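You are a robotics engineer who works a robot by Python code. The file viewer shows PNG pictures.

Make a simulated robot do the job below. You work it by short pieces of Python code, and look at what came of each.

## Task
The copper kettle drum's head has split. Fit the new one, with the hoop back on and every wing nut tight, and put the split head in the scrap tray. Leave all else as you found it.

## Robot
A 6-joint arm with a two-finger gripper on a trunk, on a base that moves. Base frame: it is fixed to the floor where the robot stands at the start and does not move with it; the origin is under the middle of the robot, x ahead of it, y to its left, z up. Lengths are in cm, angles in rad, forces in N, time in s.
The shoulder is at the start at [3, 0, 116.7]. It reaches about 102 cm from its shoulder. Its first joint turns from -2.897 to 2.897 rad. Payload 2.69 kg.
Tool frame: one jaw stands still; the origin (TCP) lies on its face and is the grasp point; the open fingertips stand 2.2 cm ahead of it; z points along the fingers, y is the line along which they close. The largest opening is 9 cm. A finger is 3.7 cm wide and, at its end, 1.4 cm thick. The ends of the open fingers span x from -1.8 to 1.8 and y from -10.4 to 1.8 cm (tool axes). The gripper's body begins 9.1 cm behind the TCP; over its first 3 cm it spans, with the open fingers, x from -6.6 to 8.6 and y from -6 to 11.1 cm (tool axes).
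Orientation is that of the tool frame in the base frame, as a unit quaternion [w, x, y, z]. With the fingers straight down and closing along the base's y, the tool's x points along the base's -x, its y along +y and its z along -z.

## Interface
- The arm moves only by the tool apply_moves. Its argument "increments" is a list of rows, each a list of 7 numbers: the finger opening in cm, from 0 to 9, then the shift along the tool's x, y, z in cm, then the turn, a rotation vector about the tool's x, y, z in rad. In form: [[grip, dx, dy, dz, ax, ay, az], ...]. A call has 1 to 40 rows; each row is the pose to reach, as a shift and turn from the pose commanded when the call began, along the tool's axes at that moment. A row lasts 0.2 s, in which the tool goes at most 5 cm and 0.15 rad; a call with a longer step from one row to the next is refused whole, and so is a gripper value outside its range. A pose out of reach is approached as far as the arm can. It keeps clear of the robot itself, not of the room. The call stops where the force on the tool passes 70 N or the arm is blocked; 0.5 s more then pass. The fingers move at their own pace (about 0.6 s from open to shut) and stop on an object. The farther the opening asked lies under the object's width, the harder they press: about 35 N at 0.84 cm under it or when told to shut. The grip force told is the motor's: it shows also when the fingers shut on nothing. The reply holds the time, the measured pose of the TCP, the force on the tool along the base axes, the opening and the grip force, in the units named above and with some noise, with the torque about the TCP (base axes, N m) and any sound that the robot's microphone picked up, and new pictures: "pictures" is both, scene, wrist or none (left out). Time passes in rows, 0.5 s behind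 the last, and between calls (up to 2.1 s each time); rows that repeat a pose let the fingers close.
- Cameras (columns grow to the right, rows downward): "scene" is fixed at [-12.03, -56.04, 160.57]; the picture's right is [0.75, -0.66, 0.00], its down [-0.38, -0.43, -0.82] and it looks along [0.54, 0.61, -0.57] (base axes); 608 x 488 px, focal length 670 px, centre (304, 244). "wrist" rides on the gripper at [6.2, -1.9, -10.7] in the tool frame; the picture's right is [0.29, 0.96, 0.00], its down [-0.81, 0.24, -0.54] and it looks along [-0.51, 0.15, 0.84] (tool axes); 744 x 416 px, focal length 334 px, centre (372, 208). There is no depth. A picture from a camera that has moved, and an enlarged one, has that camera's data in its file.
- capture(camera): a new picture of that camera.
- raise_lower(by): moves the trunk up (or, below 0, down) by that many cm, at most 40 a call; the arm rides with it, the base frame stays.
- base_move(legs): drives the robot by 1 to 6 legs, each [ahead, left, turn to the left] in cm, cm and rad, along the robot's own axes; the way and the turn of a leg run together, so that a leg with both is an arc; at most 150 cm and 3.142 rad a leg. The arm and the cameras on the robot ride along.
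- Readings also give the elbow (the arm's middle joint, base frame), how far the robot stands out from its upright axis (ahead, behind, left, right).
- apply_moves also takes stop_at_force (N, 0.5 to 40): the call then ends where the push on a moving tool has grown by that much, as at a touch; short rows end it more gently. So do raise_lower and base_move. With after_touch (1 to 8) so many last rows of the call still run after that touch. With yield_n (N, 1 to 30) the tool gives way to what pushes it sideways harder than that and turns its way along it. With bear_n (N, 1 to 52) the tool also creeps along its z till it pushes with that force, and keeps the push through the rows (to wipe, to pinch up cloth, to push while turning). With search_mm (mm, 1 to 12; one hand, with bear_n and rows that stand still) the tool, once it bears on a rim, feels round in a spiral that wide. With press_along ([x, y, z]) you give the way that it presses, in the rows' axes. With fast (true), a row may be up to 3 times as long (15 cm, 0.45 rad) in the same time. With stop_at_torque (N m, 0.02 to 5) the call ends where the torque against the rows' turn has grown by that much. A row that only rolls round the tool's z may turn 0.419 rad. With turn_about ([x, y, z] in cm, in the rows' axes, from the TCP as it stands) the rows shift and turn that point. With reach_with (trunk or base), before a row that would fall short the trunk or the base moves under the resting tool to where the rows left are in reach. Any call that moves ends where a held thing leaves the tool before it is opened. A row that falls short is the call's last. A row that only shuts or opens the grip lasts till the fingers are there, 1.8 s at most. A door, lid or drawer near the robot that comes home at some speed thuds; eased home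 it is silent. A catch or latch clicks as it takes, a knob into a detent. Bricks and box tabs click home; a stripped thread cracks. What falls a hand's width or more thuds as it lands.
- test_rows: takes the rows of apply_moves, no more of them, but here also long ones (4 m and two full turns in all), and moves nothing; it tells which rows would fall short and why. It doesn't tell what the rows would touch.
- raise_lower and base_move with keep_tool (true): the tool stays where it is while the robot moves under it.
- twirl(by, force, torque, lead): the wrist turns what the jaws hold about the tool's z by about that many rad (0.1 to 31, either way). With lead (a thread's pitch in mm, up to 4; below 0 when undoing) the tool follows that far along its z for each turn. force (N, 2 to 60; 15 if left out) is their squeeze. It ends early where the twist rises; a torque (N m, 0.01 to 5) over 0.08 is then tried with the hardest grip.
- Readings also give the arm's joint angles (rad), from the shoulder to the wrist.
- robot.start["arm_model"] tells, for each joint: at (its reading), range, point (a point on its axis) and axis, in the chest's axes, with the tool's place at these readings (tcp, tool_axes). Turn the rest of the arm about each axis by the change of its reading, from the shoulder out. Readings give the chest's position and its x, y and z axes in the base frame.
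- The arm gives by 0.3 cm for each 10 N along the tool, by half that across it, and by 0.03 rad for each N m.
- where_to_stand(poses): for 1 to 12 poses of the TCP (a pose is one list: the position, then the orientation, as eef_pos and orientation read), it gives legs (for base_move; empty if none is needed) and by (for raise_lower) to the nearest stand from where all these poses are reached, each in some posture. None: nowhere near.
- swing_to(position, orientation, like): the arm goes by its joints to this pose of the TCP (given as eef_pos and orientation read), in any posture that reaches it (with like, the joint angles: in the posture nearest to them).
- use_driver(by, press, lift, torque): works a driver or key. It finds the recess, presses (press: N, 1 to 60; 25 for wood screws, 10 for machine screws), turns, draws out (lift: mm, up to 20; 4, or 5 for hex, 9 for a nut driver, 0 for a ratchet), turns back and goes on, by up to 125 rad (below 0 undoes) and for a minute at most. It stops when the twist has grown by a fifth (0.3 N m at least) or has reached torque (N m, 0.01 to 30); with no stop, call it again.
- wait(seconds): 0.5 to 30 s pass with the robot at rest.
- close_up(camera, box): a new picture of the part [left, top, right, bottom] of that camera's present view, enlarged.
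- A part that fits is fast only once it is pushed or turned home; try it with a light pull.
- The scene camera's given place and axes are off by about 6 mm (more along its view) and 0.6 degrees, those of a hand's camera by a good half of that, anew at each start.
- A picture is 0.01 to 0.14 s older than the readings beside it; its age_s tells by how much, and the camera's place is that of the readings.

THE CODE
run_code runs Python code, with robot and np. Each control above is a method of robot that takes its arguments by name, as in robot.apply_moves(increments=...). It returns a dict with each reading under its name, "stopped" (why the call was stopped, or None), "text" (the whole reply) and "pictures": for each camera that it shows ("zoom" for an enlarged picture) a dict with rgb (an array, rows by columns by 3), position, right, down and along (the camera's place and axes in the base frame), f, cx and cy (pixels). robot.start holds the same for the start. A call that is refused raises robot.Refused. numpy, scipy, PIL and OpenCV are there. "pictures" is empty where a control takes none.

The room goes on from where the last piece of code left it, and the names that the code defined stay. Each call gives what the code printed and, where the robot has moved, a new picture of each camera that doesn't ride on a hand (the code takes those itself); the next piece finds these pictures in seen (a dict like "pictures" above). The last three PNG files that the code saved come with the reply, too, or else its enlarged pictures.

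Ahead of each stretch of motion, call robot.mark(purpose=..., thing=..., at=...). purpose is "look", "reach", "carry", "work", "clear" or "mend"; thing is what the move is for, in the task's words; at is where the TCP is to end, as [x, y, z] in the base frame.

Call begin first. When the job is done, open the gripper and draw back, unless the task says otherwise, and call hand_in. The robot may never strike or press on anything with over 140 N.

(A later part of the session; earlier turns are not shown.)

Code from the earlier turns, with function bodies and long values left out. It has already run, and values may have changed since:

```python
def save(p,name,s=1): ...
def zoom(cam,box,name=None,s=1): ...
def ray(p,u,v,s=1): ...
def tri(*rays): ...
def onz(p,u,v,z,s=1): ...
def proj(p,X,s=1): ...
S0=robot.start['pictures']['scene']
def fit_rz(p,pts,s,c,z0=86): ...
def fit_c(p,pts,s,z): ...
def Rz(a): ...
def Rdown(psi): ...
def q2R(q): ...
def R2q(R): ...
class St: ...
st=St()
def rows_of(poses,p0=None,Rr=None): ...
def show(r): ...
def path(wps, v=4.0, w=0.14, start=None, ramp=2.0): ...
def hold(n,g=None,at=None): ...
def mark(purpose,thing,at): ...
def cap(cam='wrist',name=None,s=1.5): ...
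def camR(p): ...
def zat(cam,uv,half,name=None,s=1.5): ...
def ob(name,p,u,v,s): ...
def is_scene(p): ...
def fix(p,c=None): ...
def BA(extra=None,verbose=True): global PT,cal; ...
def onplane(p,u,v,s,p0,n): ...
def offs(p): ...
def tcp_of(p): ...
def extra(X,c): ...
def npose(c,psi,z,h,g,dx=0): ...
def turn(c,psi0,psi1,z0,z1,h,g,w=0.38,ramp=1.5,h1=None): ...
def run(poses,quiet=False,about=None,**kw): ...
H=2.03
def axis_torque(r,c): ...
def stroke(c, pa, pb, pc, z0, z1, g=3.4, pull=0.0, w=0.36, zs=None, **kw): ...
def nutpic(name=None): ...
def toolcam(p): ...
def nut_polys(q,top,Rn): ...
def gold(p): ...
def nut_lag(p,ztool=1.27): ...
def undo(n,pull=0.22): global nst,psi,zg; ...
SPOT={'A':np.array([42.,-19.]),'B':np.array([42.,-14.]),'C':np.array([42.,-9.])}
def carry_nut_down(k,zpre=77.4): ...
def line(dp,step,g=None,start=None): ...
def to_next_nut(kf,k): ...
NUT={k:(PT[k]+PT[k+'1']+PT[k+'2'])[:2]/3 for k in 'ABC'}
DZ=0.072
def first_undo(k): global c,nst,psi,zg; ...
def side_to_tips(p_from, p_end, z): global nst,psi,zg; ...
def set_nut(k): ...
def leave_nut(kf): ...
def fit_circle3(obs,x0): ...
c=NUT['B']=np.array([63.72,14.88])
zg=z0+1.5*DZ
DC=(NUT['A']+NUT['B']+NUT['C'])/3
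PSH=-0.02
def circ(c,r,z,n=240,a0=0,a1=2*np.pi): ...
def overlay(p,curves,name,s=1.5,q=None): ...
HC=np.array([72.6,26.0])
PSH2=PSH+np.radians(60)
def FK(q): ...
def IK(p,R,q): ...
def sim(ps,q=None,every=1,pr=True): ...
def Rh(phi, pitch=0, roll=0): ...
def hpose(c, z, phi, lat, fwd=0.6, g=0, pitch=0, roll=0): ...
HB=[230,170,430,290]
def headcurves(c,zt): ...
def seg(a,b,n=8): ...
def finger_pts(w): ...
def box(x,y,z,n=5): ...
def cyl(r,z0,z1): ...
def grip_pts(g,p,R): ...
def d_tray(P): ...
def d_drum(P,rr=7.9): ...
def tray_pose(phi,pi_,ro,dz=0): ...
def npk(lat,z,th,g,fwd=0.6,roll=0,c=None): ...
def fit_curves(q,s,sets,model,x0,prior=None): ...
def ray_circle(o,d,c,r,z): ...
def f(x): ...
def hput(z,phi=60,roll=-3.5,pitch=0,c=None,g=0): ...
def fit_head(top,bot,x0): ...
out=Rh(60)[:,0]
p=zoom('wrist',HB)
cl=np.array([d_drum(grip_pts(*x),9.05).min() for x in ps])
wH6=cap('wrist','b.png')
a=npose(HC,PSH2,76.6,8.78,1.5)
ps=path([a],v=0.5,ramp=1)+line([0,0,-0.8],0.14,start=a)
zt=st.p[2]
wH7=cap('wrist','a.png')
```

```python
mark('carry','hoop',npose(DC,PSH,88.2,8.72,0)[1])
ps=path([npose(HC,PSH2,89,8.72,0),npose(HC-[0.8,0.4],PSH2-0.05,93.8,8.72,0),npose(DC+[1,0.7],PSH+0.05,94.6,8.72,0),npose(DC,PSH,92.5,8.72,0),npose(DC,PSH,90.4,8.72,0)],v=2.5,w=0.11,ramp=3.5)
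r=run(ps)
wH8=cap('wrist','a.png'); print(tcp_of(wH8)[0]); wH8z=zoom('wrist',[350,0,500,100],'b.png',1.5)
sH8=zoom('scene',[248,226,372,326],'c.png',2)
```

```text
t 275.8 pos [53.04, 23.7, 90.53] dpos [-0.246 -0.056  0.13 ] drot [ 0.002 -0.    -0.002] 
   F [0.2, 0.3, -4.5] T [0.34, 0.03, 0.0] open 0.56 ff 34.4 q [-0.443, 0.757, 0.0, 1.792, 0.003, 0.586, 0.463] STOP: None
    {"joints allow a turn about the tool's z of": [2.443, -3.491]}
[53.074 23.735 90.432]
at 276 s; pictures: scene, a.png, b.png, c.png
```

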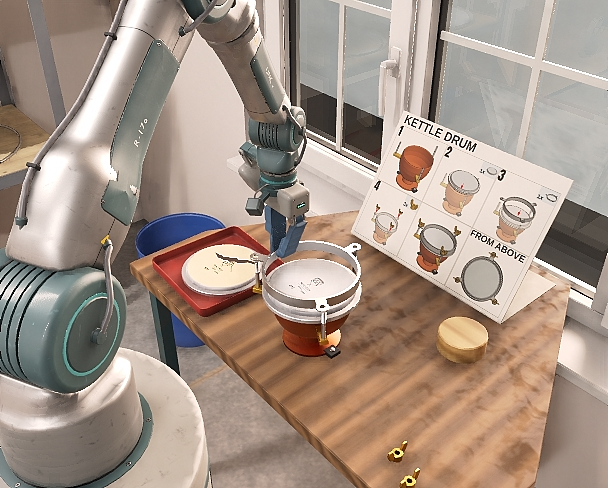

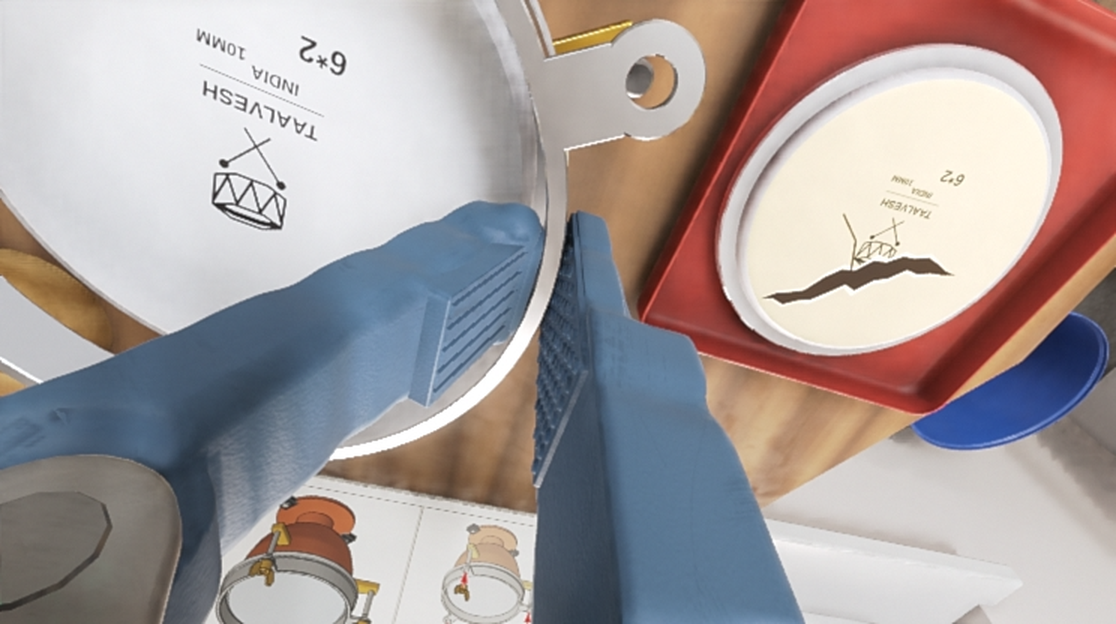

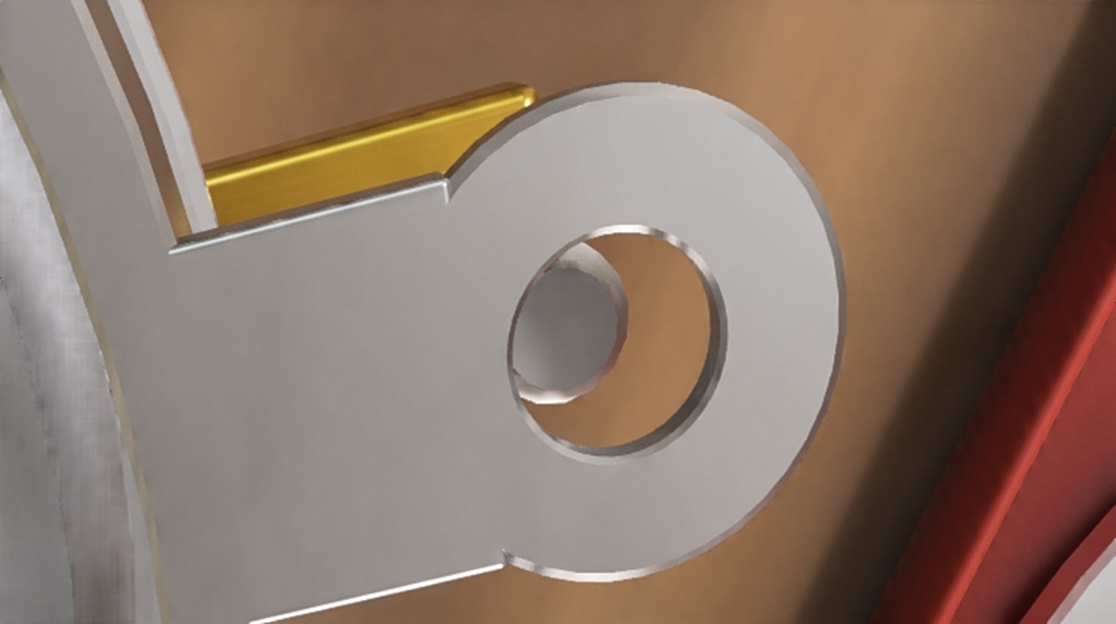

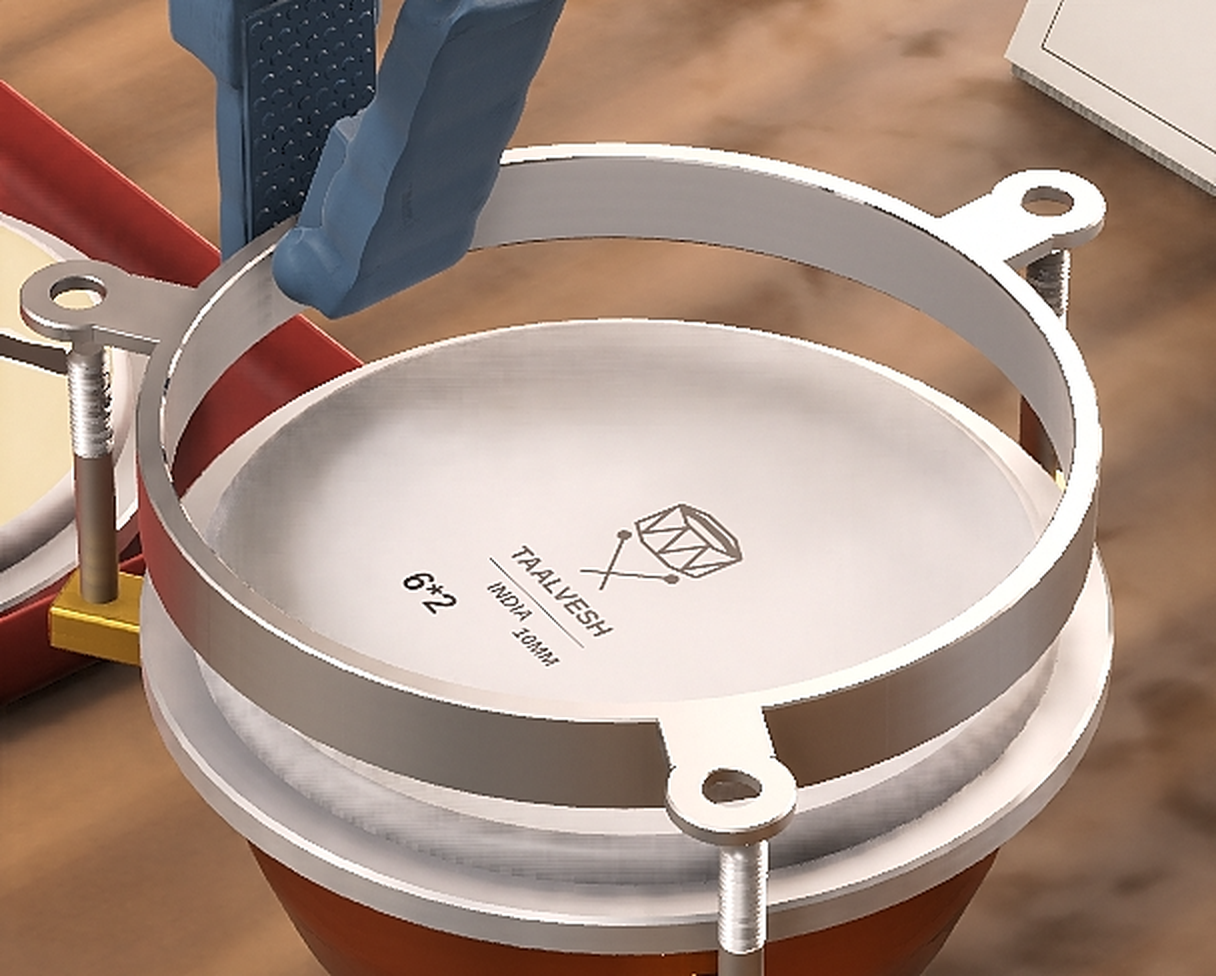

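```python
STUDUV={'A':(88,345),'B':(1048,243),'C':(742,833)}
def hoop_err(sp,holes,wz_,hA,sA_,zh):
    q=fix(sp); A_=[];b_=[]
    for k,uv in holes.items():
        S=onz(q,*STUDUV[k],89.1,2); o,d=ray(q,*uv,2); n=np.array([d[1],-d[0]]); n/=np.linalg.norm(n)
        e=(o[:2]-S[:2])@n; rr=S[:2]-DC
        t=((S[:2]-o[:2])@d[:2])/(d[:2]@d[:2]); print(k,'lateral',round(e,3),'z if over stud',round(o[2]+t*d[2],2))
        A_.append([*n,n@[-rr[1],rr[0]]]); b_.append(e)
    e=(onz(fix(wz_),*hA,zh,1.5)-onz(fix(wz_),*sA_,89.1,1.5))[:2]; print('A by wrist',e); rr=NUT['A']-DC
    A_+=[[1,0,-rr[1]],[0,1,rr[0]]]; b_+=list(e)
    x=np.linalg.lstsq(np.array(A_),np.array(b_),rcond=None)[0]; print(x,np.array(A_)@x-b_); return x
x=hoop_err(sH8,{'A':(79,292),'B':(1048,201),'C':(732,786)},wH8z,(617,345),(563,327),90.2)
```

```text
A lateral -0.118 z if over stud 90.31
B lateral -0.041 z if over stud 90.06
C lateral -0.184 z if over stud 90.11
A by wrist [-0.081  0.091]
[-0.132  0.04  -0.007] [ 0.018 -0.028 -0.01   0.012 -0.016]
at 276 s; pictures: none, as the robot has not moved
```

```python
DH=DC-x[:2]; PH=PSH-x[2]
r=run(path([npose(DH,PH,89.85,8.72,0)],v=0.25,ramp=1),stop_at_force=3)
wH9z=zoom('wrist',[350,0,500,100],'b.png',1.5); print(tcp_of(wH9z)[0])
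sH9=zoom('scene',[248,226,372,326],'c.png',2)
```

```text
t 277.3 pos [53.11, 23.89, 89.86] dpos [-0.249  0.173  0.01 ] drot [0.    0.    0.001] 
   F [0.1, 0.9, -3.9] T [0.34, -0.02, -0.01] open 0.56 ff 34.6 q [-0.445, 0.771, 0.0, 1.785, -0.002, 0.581, 0.459] STOP: None
    {"joints allow a turn about the tool's z of": [2.443, -3.491]}
[53.105 23.89  89.854]
at 277 s; pictures: scene, b.png, c.png
```

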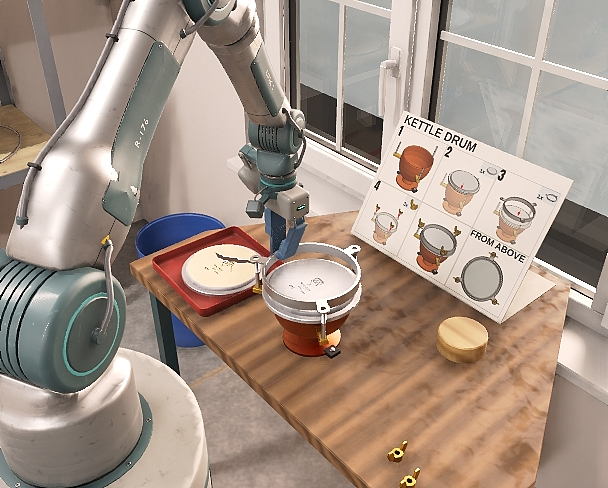

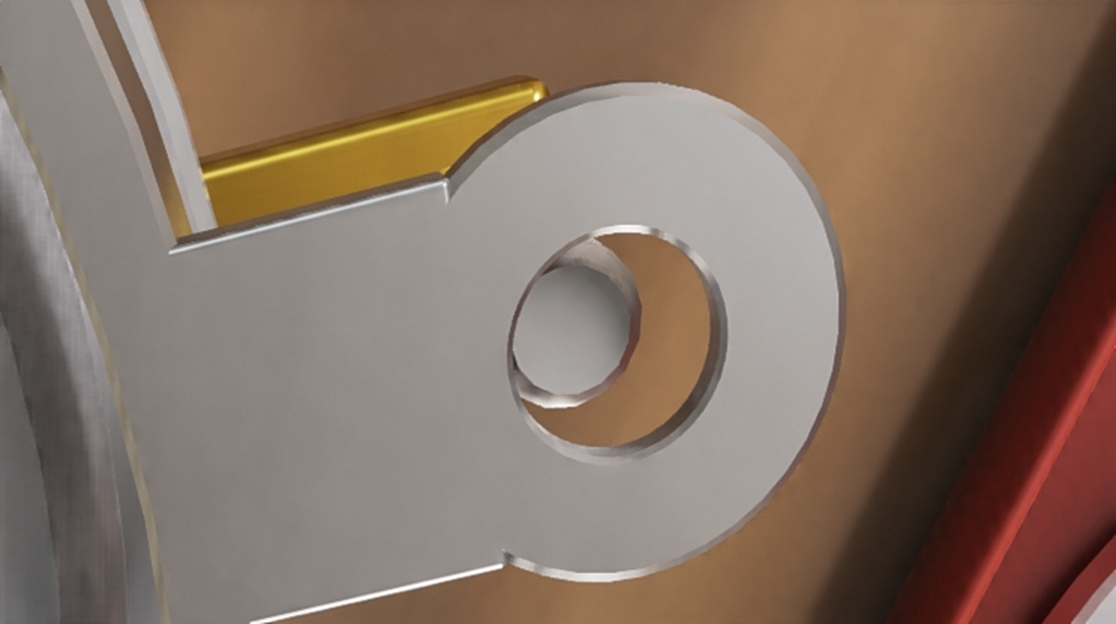

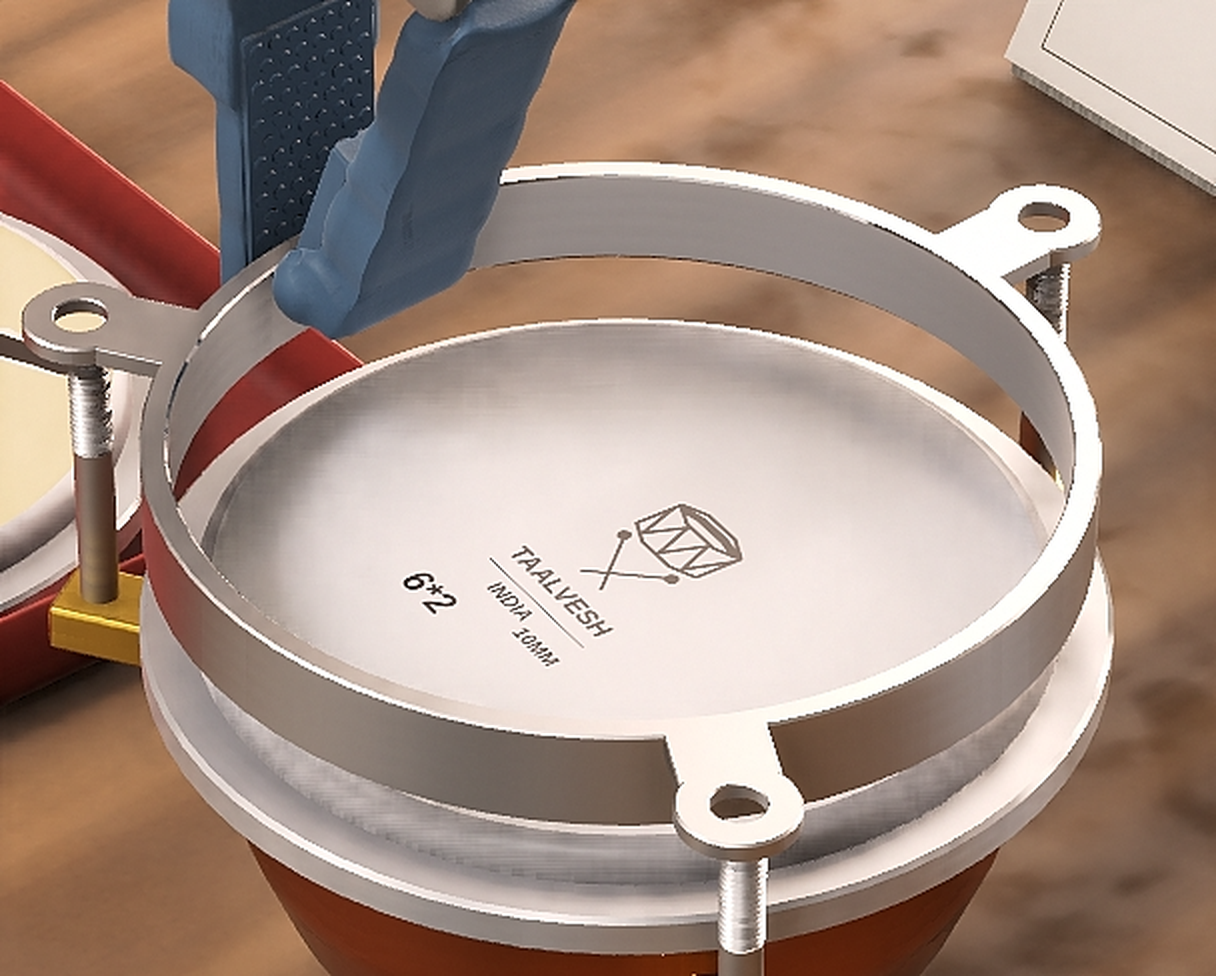

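```python
x=hoop_err(sH9,{'A':(81,315),'B':(1044,216),'C':(739,802)},wH9z,(617,345),(572,330),89.65)
DH=DH-x[:2]; PH=PH-x[2]*0.7
a=npose(DH,PH,89.75,8.72,0)
r=run([a]+line([0,0,-1.7],0.17,start=a),stop_at_force=6); print(st.p)
wH9z=zoom('wrist',[350,0,500,100],'b.png',1.5); print(tcp_of(wH9z)[0])
sH9=zoom('scene',[248,226,372,326],'c.png',2)
```

```text
A lateral -0.102 z if over stud 89.79
B lateral -0.102 z if over stud 89.72
C lateral -0.061 z if over stud 89.77
A by wrist [-0.04   0.139]
[-0.002  0.137  0.003] [ 0.007 -0.02  -0.007  0.013 -0.015]
t 279.8 pos [53.24, 23.56, 88.21] dpos [-0.138 -0.02   0.16 ] drot [-0.002 -0.002  0.003] 
   F [-0.2, 1.5, -0.7] T [0.29, -0.08, -0.05] open 0.56 ff 34.2 q [-0.442, 0.803, 0.0, 1.784, -0.007, 0.55, 0.461] STOP: None
    {"joints allow a turn about the tool's z of": [2.443, -3.491]}
[53.378 23.58  88.05 ]
[53.261 23.662 88.268]
at 280 s; pictures: scene, b.png, c.png
```

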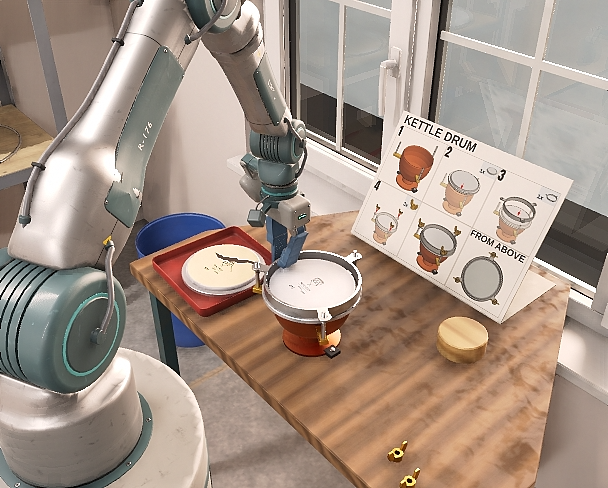

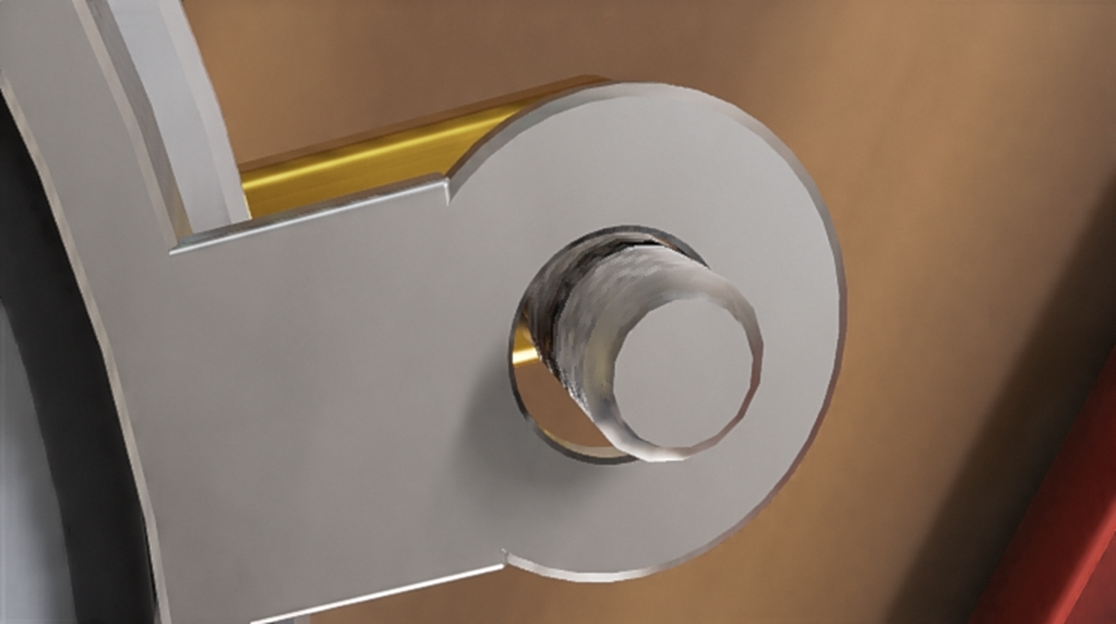

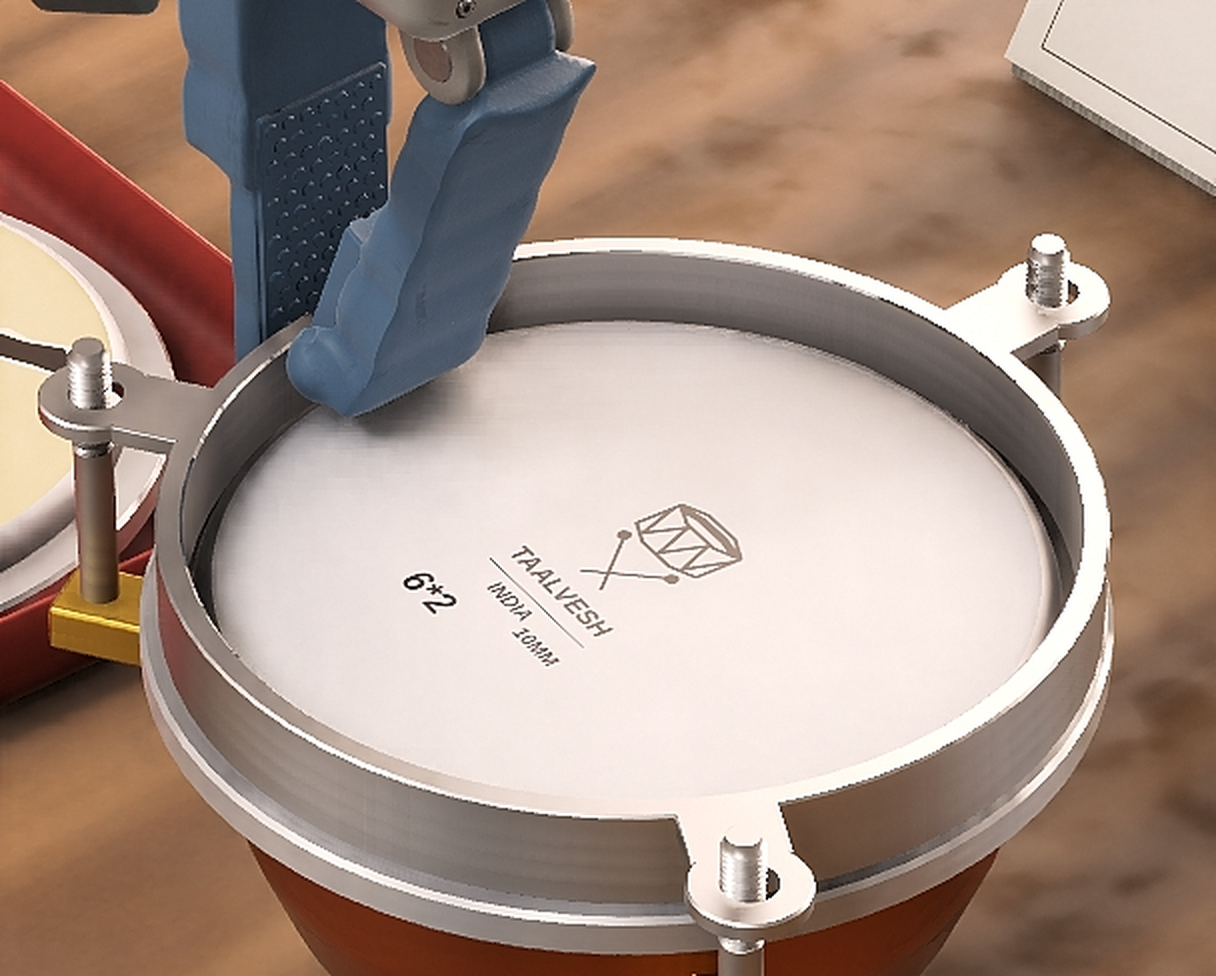

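```python
DH=DH+[-0.07,0.1]
mark('clear','hoop',npose(DH,PH,91.5,9.0,0)[1])
r=run([npose(DH,PH,88.15,8.72,0),npose(DH,PH,88.2,8.72,1.3),npose(DH,PH,88.3,8.75,1.3),npose(DH,PH,88.45,8.95,1.3),npose(DH,PH,89.5,9.0,1.3),npose(DH,PH,91.5,9.0,1.3)])
sH10=zoom('scene',[248,226,372,326],'c.png',2)
def over_spot(k,g=5.1):
    s=SPOT[k]; mark('reach','wing nut',npose(s,np.pi/2,76.35,H,0)[1])
    ps0=np.arctan2(-st.R[0,1],st.R[1,1]); c0=st.p[:2]-st.R[:2,1]*2.5
    wp=[npose(c0+(s-c0)*0.1,ps0+(np.pi/2-ps0)*0.12,95.5,2.5,g),npose(c0+(s-c0)*0.5,ps0+(np.pi/2-ps0)*0.5,95.5,2.5,g),npose(s+(c0-s)/np.linalg.norm(c0-s)*2.5,ps0+(np.pi/2-ps0)*0.85,90,2.5,g),npose(s,np.pi/2,79.9,2.5,g)]
    ps=path(wp,w=0.2 if abs(np.pi/2-ps0)>2 else 0.14)
    r=run(ps,fast=bool(abs(np.pi/2-ps0)>2)); return r
over_spot('B')
p=nutpic('a.png'); t,R=tcp_of(p); print(t-st.p)
overlay(p,[circ(SPOT['B'],0.85,75.1,30),np.array([[SPOT['B'][0]+s_*1.56,SPOT['B'][1],76.3] for s_ in (1,-1)])],'a.png')
```

```text
t 282.1 pos [52.96, 24.02, 91.53] dpos [-0.352  0.06   0.03 ] drot [-0.004 -0.002  0.001] 
   F [-0.4, -0.6, -0.1] T [-0.02, 0.01, 0.03] open 1.25 ff 0.1 q [-0.45, 0.74, 0.0, 1.789, -0.007, 0.609, 0.469] STOP: None
    {"joints allow a turn about the tool's z of": [2.443, -3.491]}
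t 286.5 pos [41.86, -14.31, 79.82] dpos [-0.14  0.09 -0.08] drot [ 0.001  0.001 -0.003] 
   F [0.7, -0.2, -0.5] T [-0.02, 0.0, -0.01] open 5.08 ff 0.0 q [0.354, 0.845, 0.0, 2.187, 0.021, 0.108, -1.944] STOP: None
    {"joints allow a turn about the tool's z of": [4.887, -1.047]}
[-0.012  0.142  0.011]
at 287 s; pictures: scene, c.png, a.png
```

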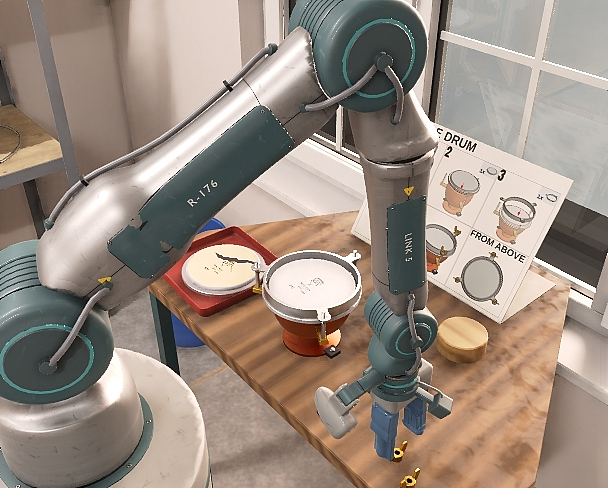

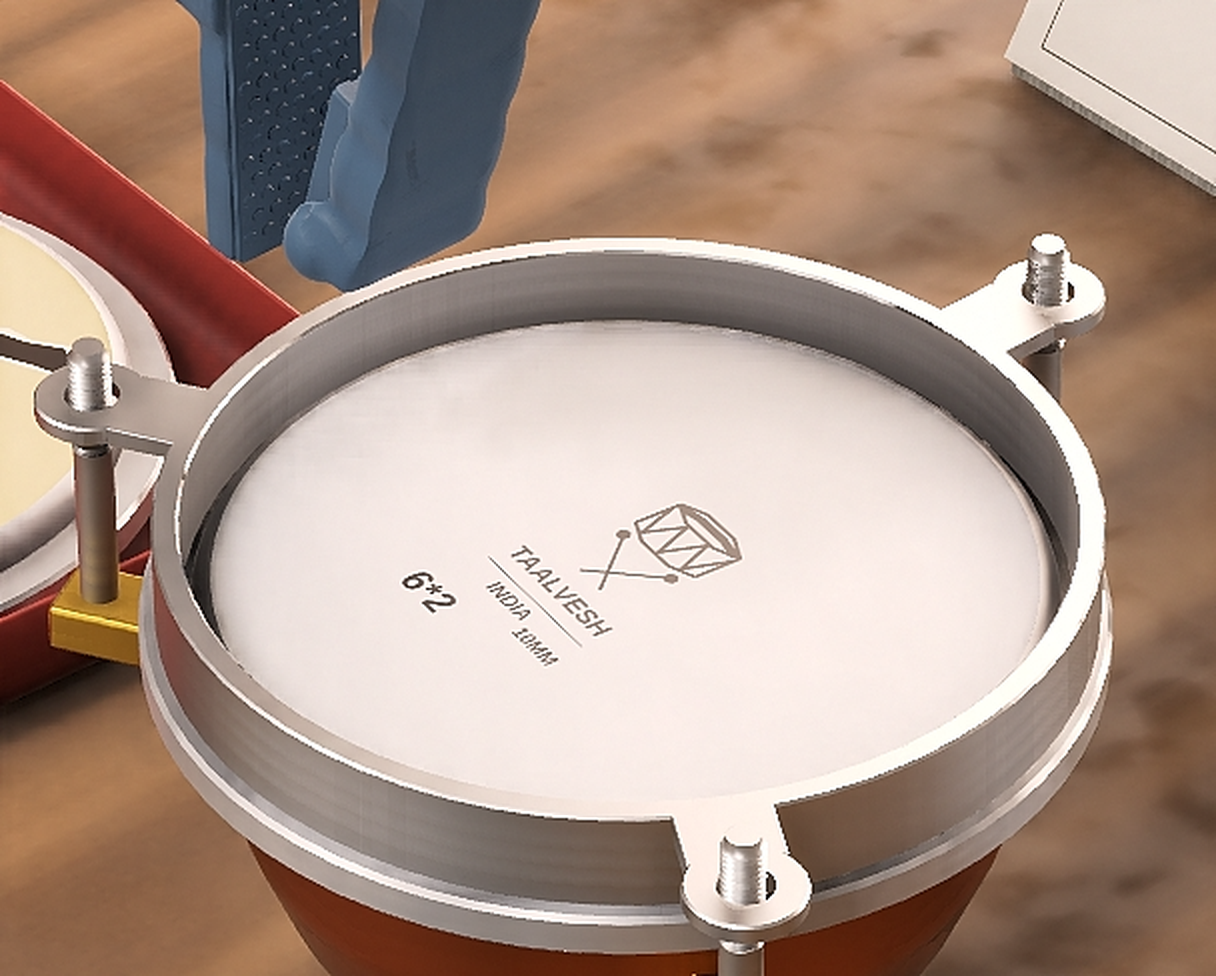

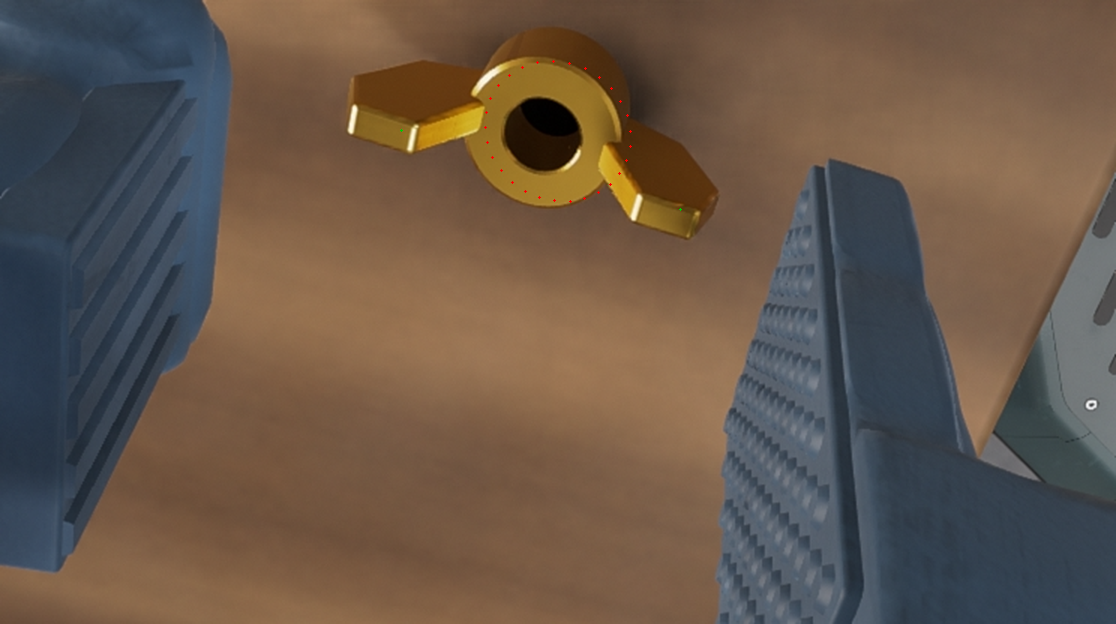

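```python
def down_on(k,p,uv,w1_,w2_):
    q=fix(p); s=(onz(q,*uv,75.15,1.5)+onz(q,*w1_,76.35,1.5)+onz(q,*w2_,76.35,1.5))[:2]/3
    d=onz(q,*w2_,76.35,1.5)-onz(q,*w1_,76.35,1.5); a=np.arctan2(-d[0],d[1]); err=(tcp_of(p)[0]-st.p)[:2]
    print('nut',s,a,'arm err',err); s=s-err*0.7
    r=run(path([npose(s,a,77.0,2.35,5.1),npose(s,a,76.38,2.2,5.1)],v=1.1,ramp=1.5))
    return s,a
sp,ap=down_on('B',p,(542,134),(383,128),(666,215))
p=nutpic('a.png'); print(tcp_of(p)[0]-st.p,nut_lag(p))
```

```text
nut [ 44.663 -14.35 ] 1.5419046102902882 arm err [-0.012  0.142]
t 287.9 pos [42.36, -14.42, 76.42] dpos [-0.112 -0.034  0.04 ] drot [ 0.001  0.004 -0.002] 
   F [0.6, -0.7, 0.5] T [0.02, -0.03, 0.02] open 5.08 ff 0.0 q [0.353, 0.939, 0.0, 2.135, 0.035, 0.068, -1.93] STOP: None
    {"joints allow a turn about the tool's z of": [5.061, -1.222]}
[-0.084 -0.012 -0.034] (np.float64(-0.1), np.float64(-2.16), np.float64(-0.0), 14171)
at 288 s; pictures: scene, a.png
```

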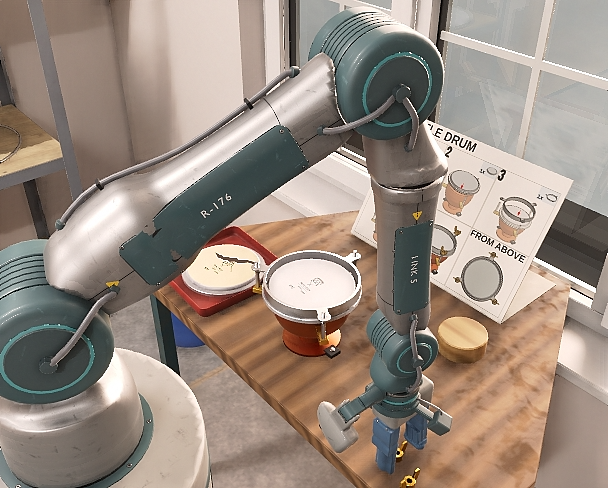

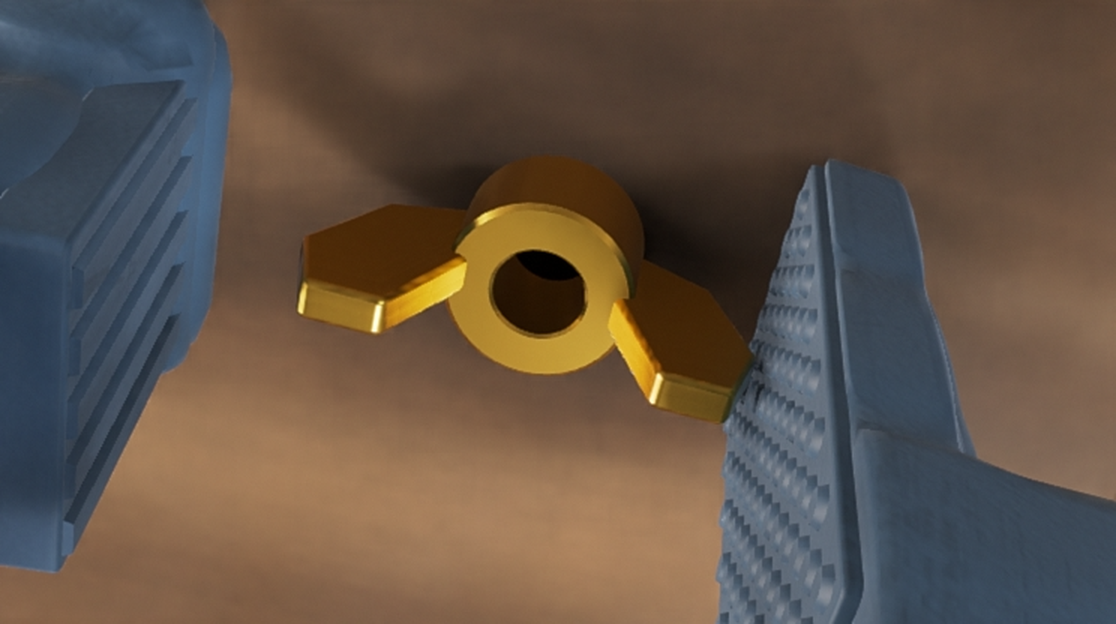

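```python
PS0=2.9
def grab_carry(k,sp,ap,dh):
    z=st.p[2]
    r=run([npose(sp,ap,z,2.2-dh,4.6)]+[npose(sp,ap,z,2.2-dh,3.3)]*3)
    assert 3.75<r['opening']<4.15
    cc=NUT[k]; mark('carry','wing nut',npose(cc,PS0,91.2,H,0)[1])
    u=(cc-sp)/np.linalg.norm(cc-sp)
    ps=path([npose(sp,ap,80,H,3.3),npose(sp+u*4,ap+0.35,92,H,3.3),npose(cc-u*5,PS0-0.15,96,H,3.3),npose(cc,PS0,94.0,H,3.3)],ramp=2.5)
    r=run(ps)
    p=nutpic(); overlay(p,[circ(cc,0.3,89.1,16),circ(cc,1.13,87.95,40)],'a.png'); print(tcp_of(p)[0]-st.p)
    sp_=zat('scene',proj(fix(S0),[*cc,90]),25,'b.png',1.6)
    return p
pb1=grab_carry('B',sp,ap,0.12)
```

```text
t 289.2 pos [42.32, -14.26, 76.26] dpos [-0.272  0.129 -0.12 ] drot [-0.001 -0.001  0.001] 
   F [0.0, 0.6, 0.5] T [0.01, 0.04, 0.0] open 3.93 ff 21.0 q [0.349, 0.939, 0.0, 2.135, -0.005, 0.063, -1.885] STOP: None
    {'mean force': [0.07, 0.09, -0.07], "joints allow a turn about the tool's z of": [5.061, -1.222]}
t 293.4 pos [62.97, 12.96, 94.07] dpos [-0.264  0.051  0.07 ] drot [ 0.002 -0.    -0.001] 
   F [0.3, 0.4, -0.4] T [-0.03, 0.02, 0.0] open 3.93 ff 21.3 q [-0.211, 0.803, 0.0, 1.564, 0.002, 0.773, -2.688] STOP: None
    {"joints allow a turn about the tool's z of": [5.585, -0.175]}
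[-0.104 -0.015  0.112]
at 293 s; pictures: scene, a.png, b.png
```

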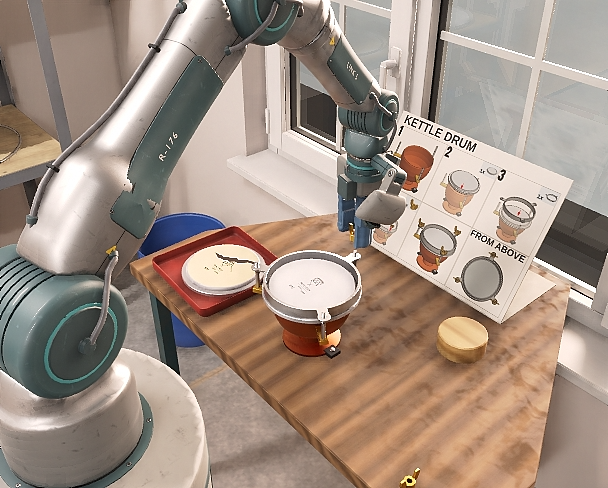

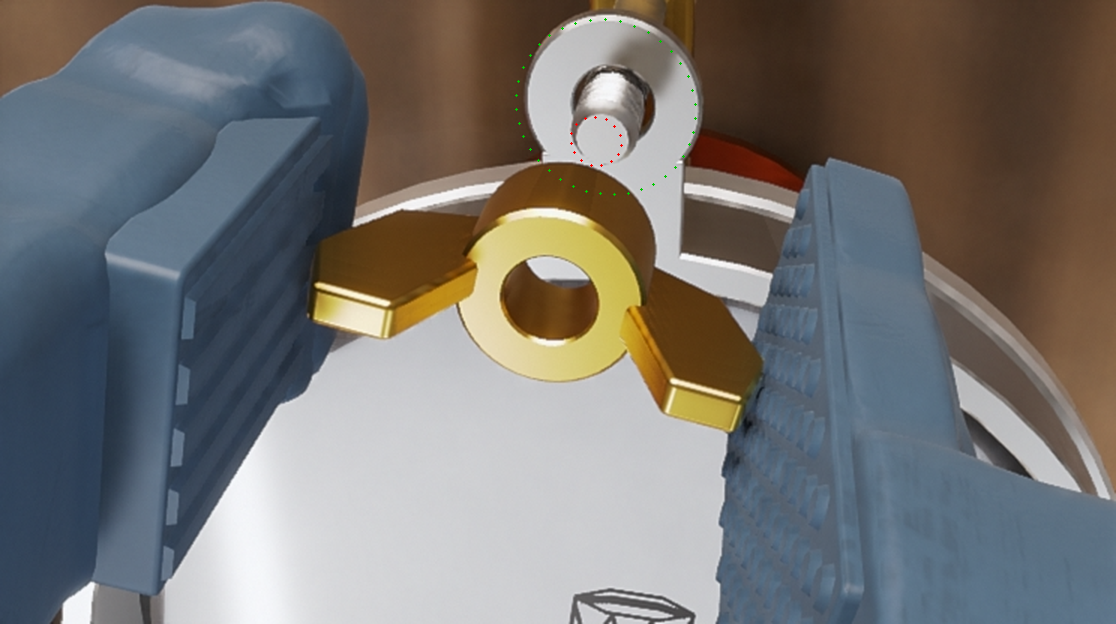

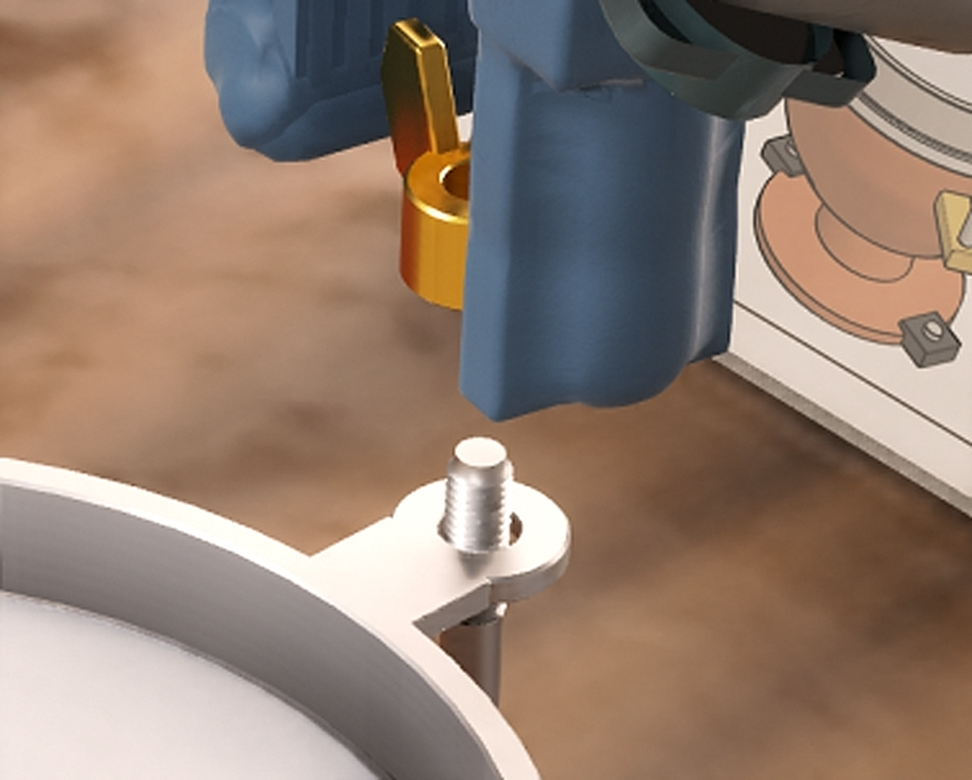

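```python
def onto_stud(k,p,uvs,uvn):
    global c,zg
    q=fix(p); t,R=tcp_of(p)
    S=onz(q,*uvs,89.1,1.5); N=onz(q,*uvn,t[2]-1.25,1.5); print('stud',S,'nut',N,'nut in tool',R.T@(N-t))
    c=NUT[k]+(S-N)[:2]; print('c',c)
    a=npose(c,PS0,92.1,H,3.3)
    r=run(path([a],v=0.5,ramp=1)+line([0,0,-1.3],0.13,start=a),stop_at_force=2.5)
    p=nutpic('a.png'); t,R=tcp_of(p); print(t,t-a[1]); zg=t[2]
    if r['stopped']: _,st.p,st.R=npose(c,PS0,zg,H,0)
    zat('scene',proj(fix(S0),[*NUT[k],90]),25,'b.png',1.6)
onto_stud('B',pb1,(601,139),(550,301))
```

```text
stud [63.751 14.817 89.1  ] nut [63.46  14.905 92.862] nut in tool [-0.159 -2.031  1.252]
c [64.011 14.792]
t 296.4 pos [63.43, 12.87, 91.28] dpos [ 0.116 -0.018 -0.004] drot [-0.    -0.002 -0.001] 
   F [-1.6, 0.6, 1.3] T [0.02, 0.06, 0.06] open 3.93 ff 21.0 q [-0.209, 0.855, 0.0, 1.546, 0.003, 0.738, -2.693] STOP: stopped in row 13: the force on the tool changed by as much as was asked; the commanded pose now lies on the row's line, as far along as the tool got
    {"joints allow a turn about the tool's z of": [5.585, -0.175], 'stopped in row 13': "the force on the tool changed by as much as was asked; the commanded pose now lies on the row's line, as far along as the tool got"}
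[63.314 12.888 91.284] [-0.212  0.067 -0.816]
at 296 s; pictures: scene, a.png, b.png
```

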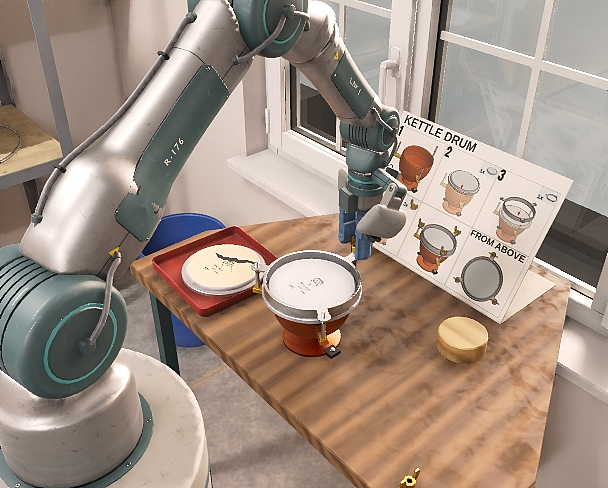

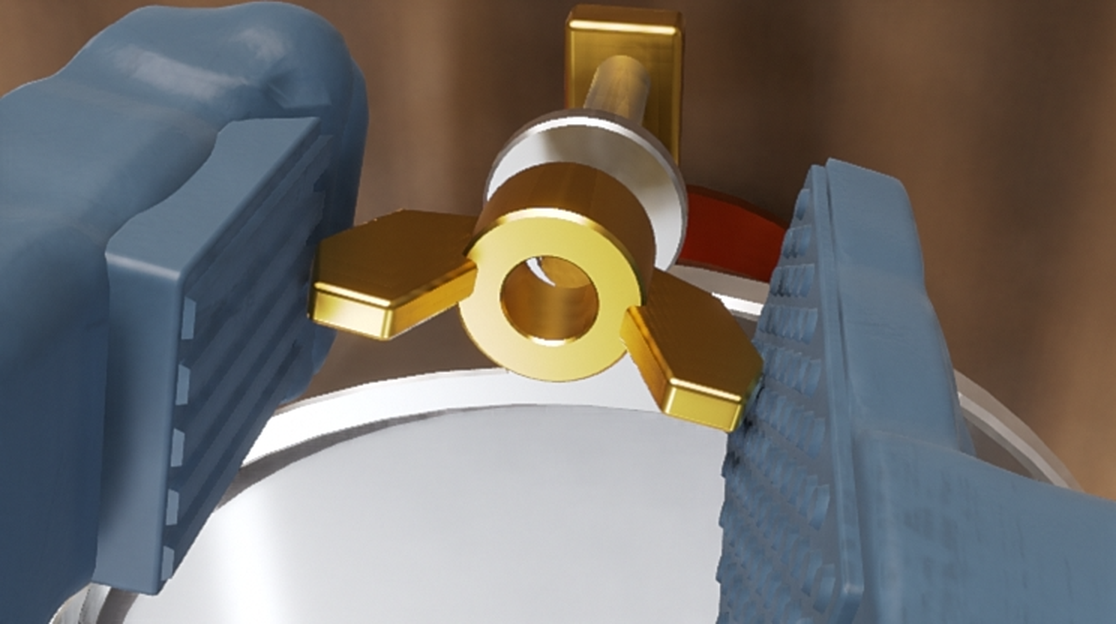

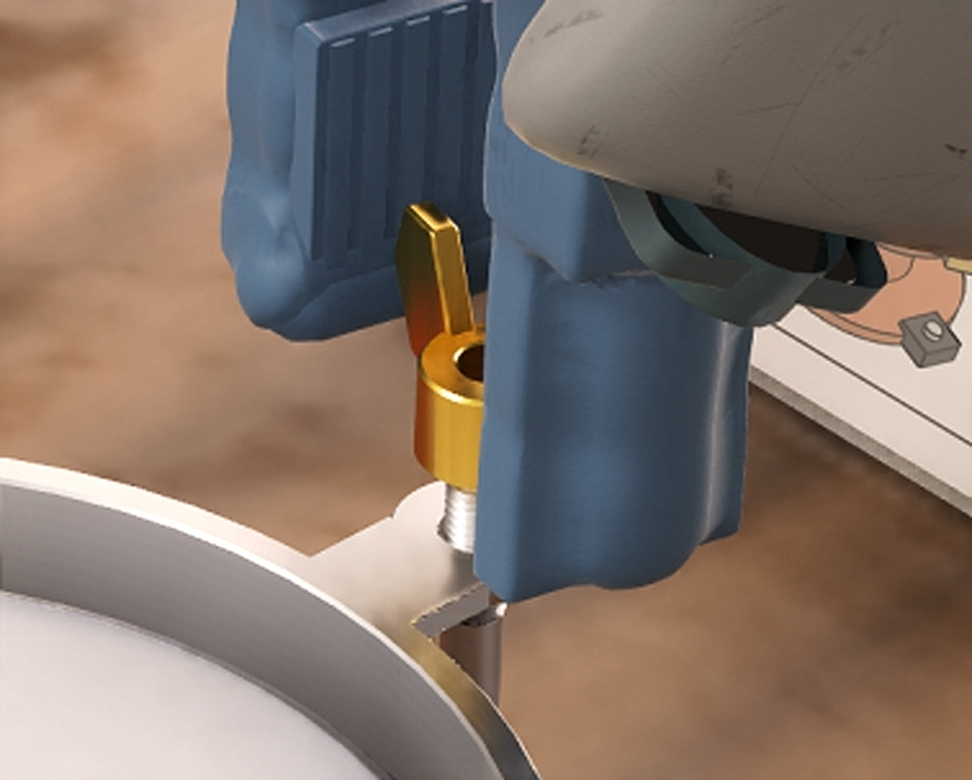

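```python
PE=-2.3; DX=0.1
def npose(c,psi,z,h,g,dx=None):
    R=Rdown(psi); return (g,np.array([c[0],c[1],z])+R[:,1]*h+R[:,0]*(DXN if dx is None else dx),R)
DXN=0
def start_nut(k,cc):
    global c,zg,DXN,turned
    c=cc; DXN=DX
    mark('work','wing nut',npose(c,PE,90.6,H,0)[1])
    dz=(PS0-PE)/np.pi*DZ
    ps=[npose(c,PS0,zg-0.15,H,3.3)]+turn(c,PS0,PE,zg-0.17,zg-0.17-dz,H,3.3,w=0.27,ramp=2)
    r=run(ps,fast=True,stop_at_torque=0.35)
    p=nutpic(); t,R=tcp_of(p); print(t-st.p,axis_torque(r,c),nut_lag(p)); z1=t[2]
    assert not r['stopped']
    r=run([npose(c,PE,z1+0.1,H,3.3),npose(c,PE,z1+0.25,H,3.3)])
    p=nutpic('a.png'); t,R=tcp_of(p); print(z1,t[2]); zg=z1; turned=PS0-PE
    zat('scene',proj(fix(S0),[*NUT[k],90]),25,'b.png',1.6)
start_nut('B',NUT['B']+[0.08,-0.03])
```

```text
t 301.4 pos [65.19, 13.68, 91.16] dpos [-0.19   0.108  0.166] drot [ 0.001 -0.006  0.005] 
   F [-0.4, -2.4, 0.5] T [-0.04, 0.02, 0.05] open 3.93 ff 21.0 q [-0.216, 0.89, 0.0, 1.475, -0.002, 0.768, 2.513] STOP: None
    {"joints allow a turn about the tool's z of": [0.349, -5.411]}
[-0.245  0.019  0.132] 0.006958300403757191 (np.float64(-0.14), np.float64(-2.04), np.float64(-0.01), 13716)
t 302.1 pos [65.24, 13.69, 91.46] dpos [-0.14   0.118  0.084] drot [ 0.002 -0.004  0.006] 
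   F [-0.7, -0.3, -1.0] T [-0.03, -0.02, -0.02] open 3.93 ff 21.0 q [-0.216, 0.885, 0.0, 1.475, 0.0, 0.773, 2.51] STOP: None
    {"joints allow a turn about the tool's z of": [0.349, -5.411]}
91.12604412675118 91.39785208493154
at 302 s; pictures: scene, a.png, b.png
```

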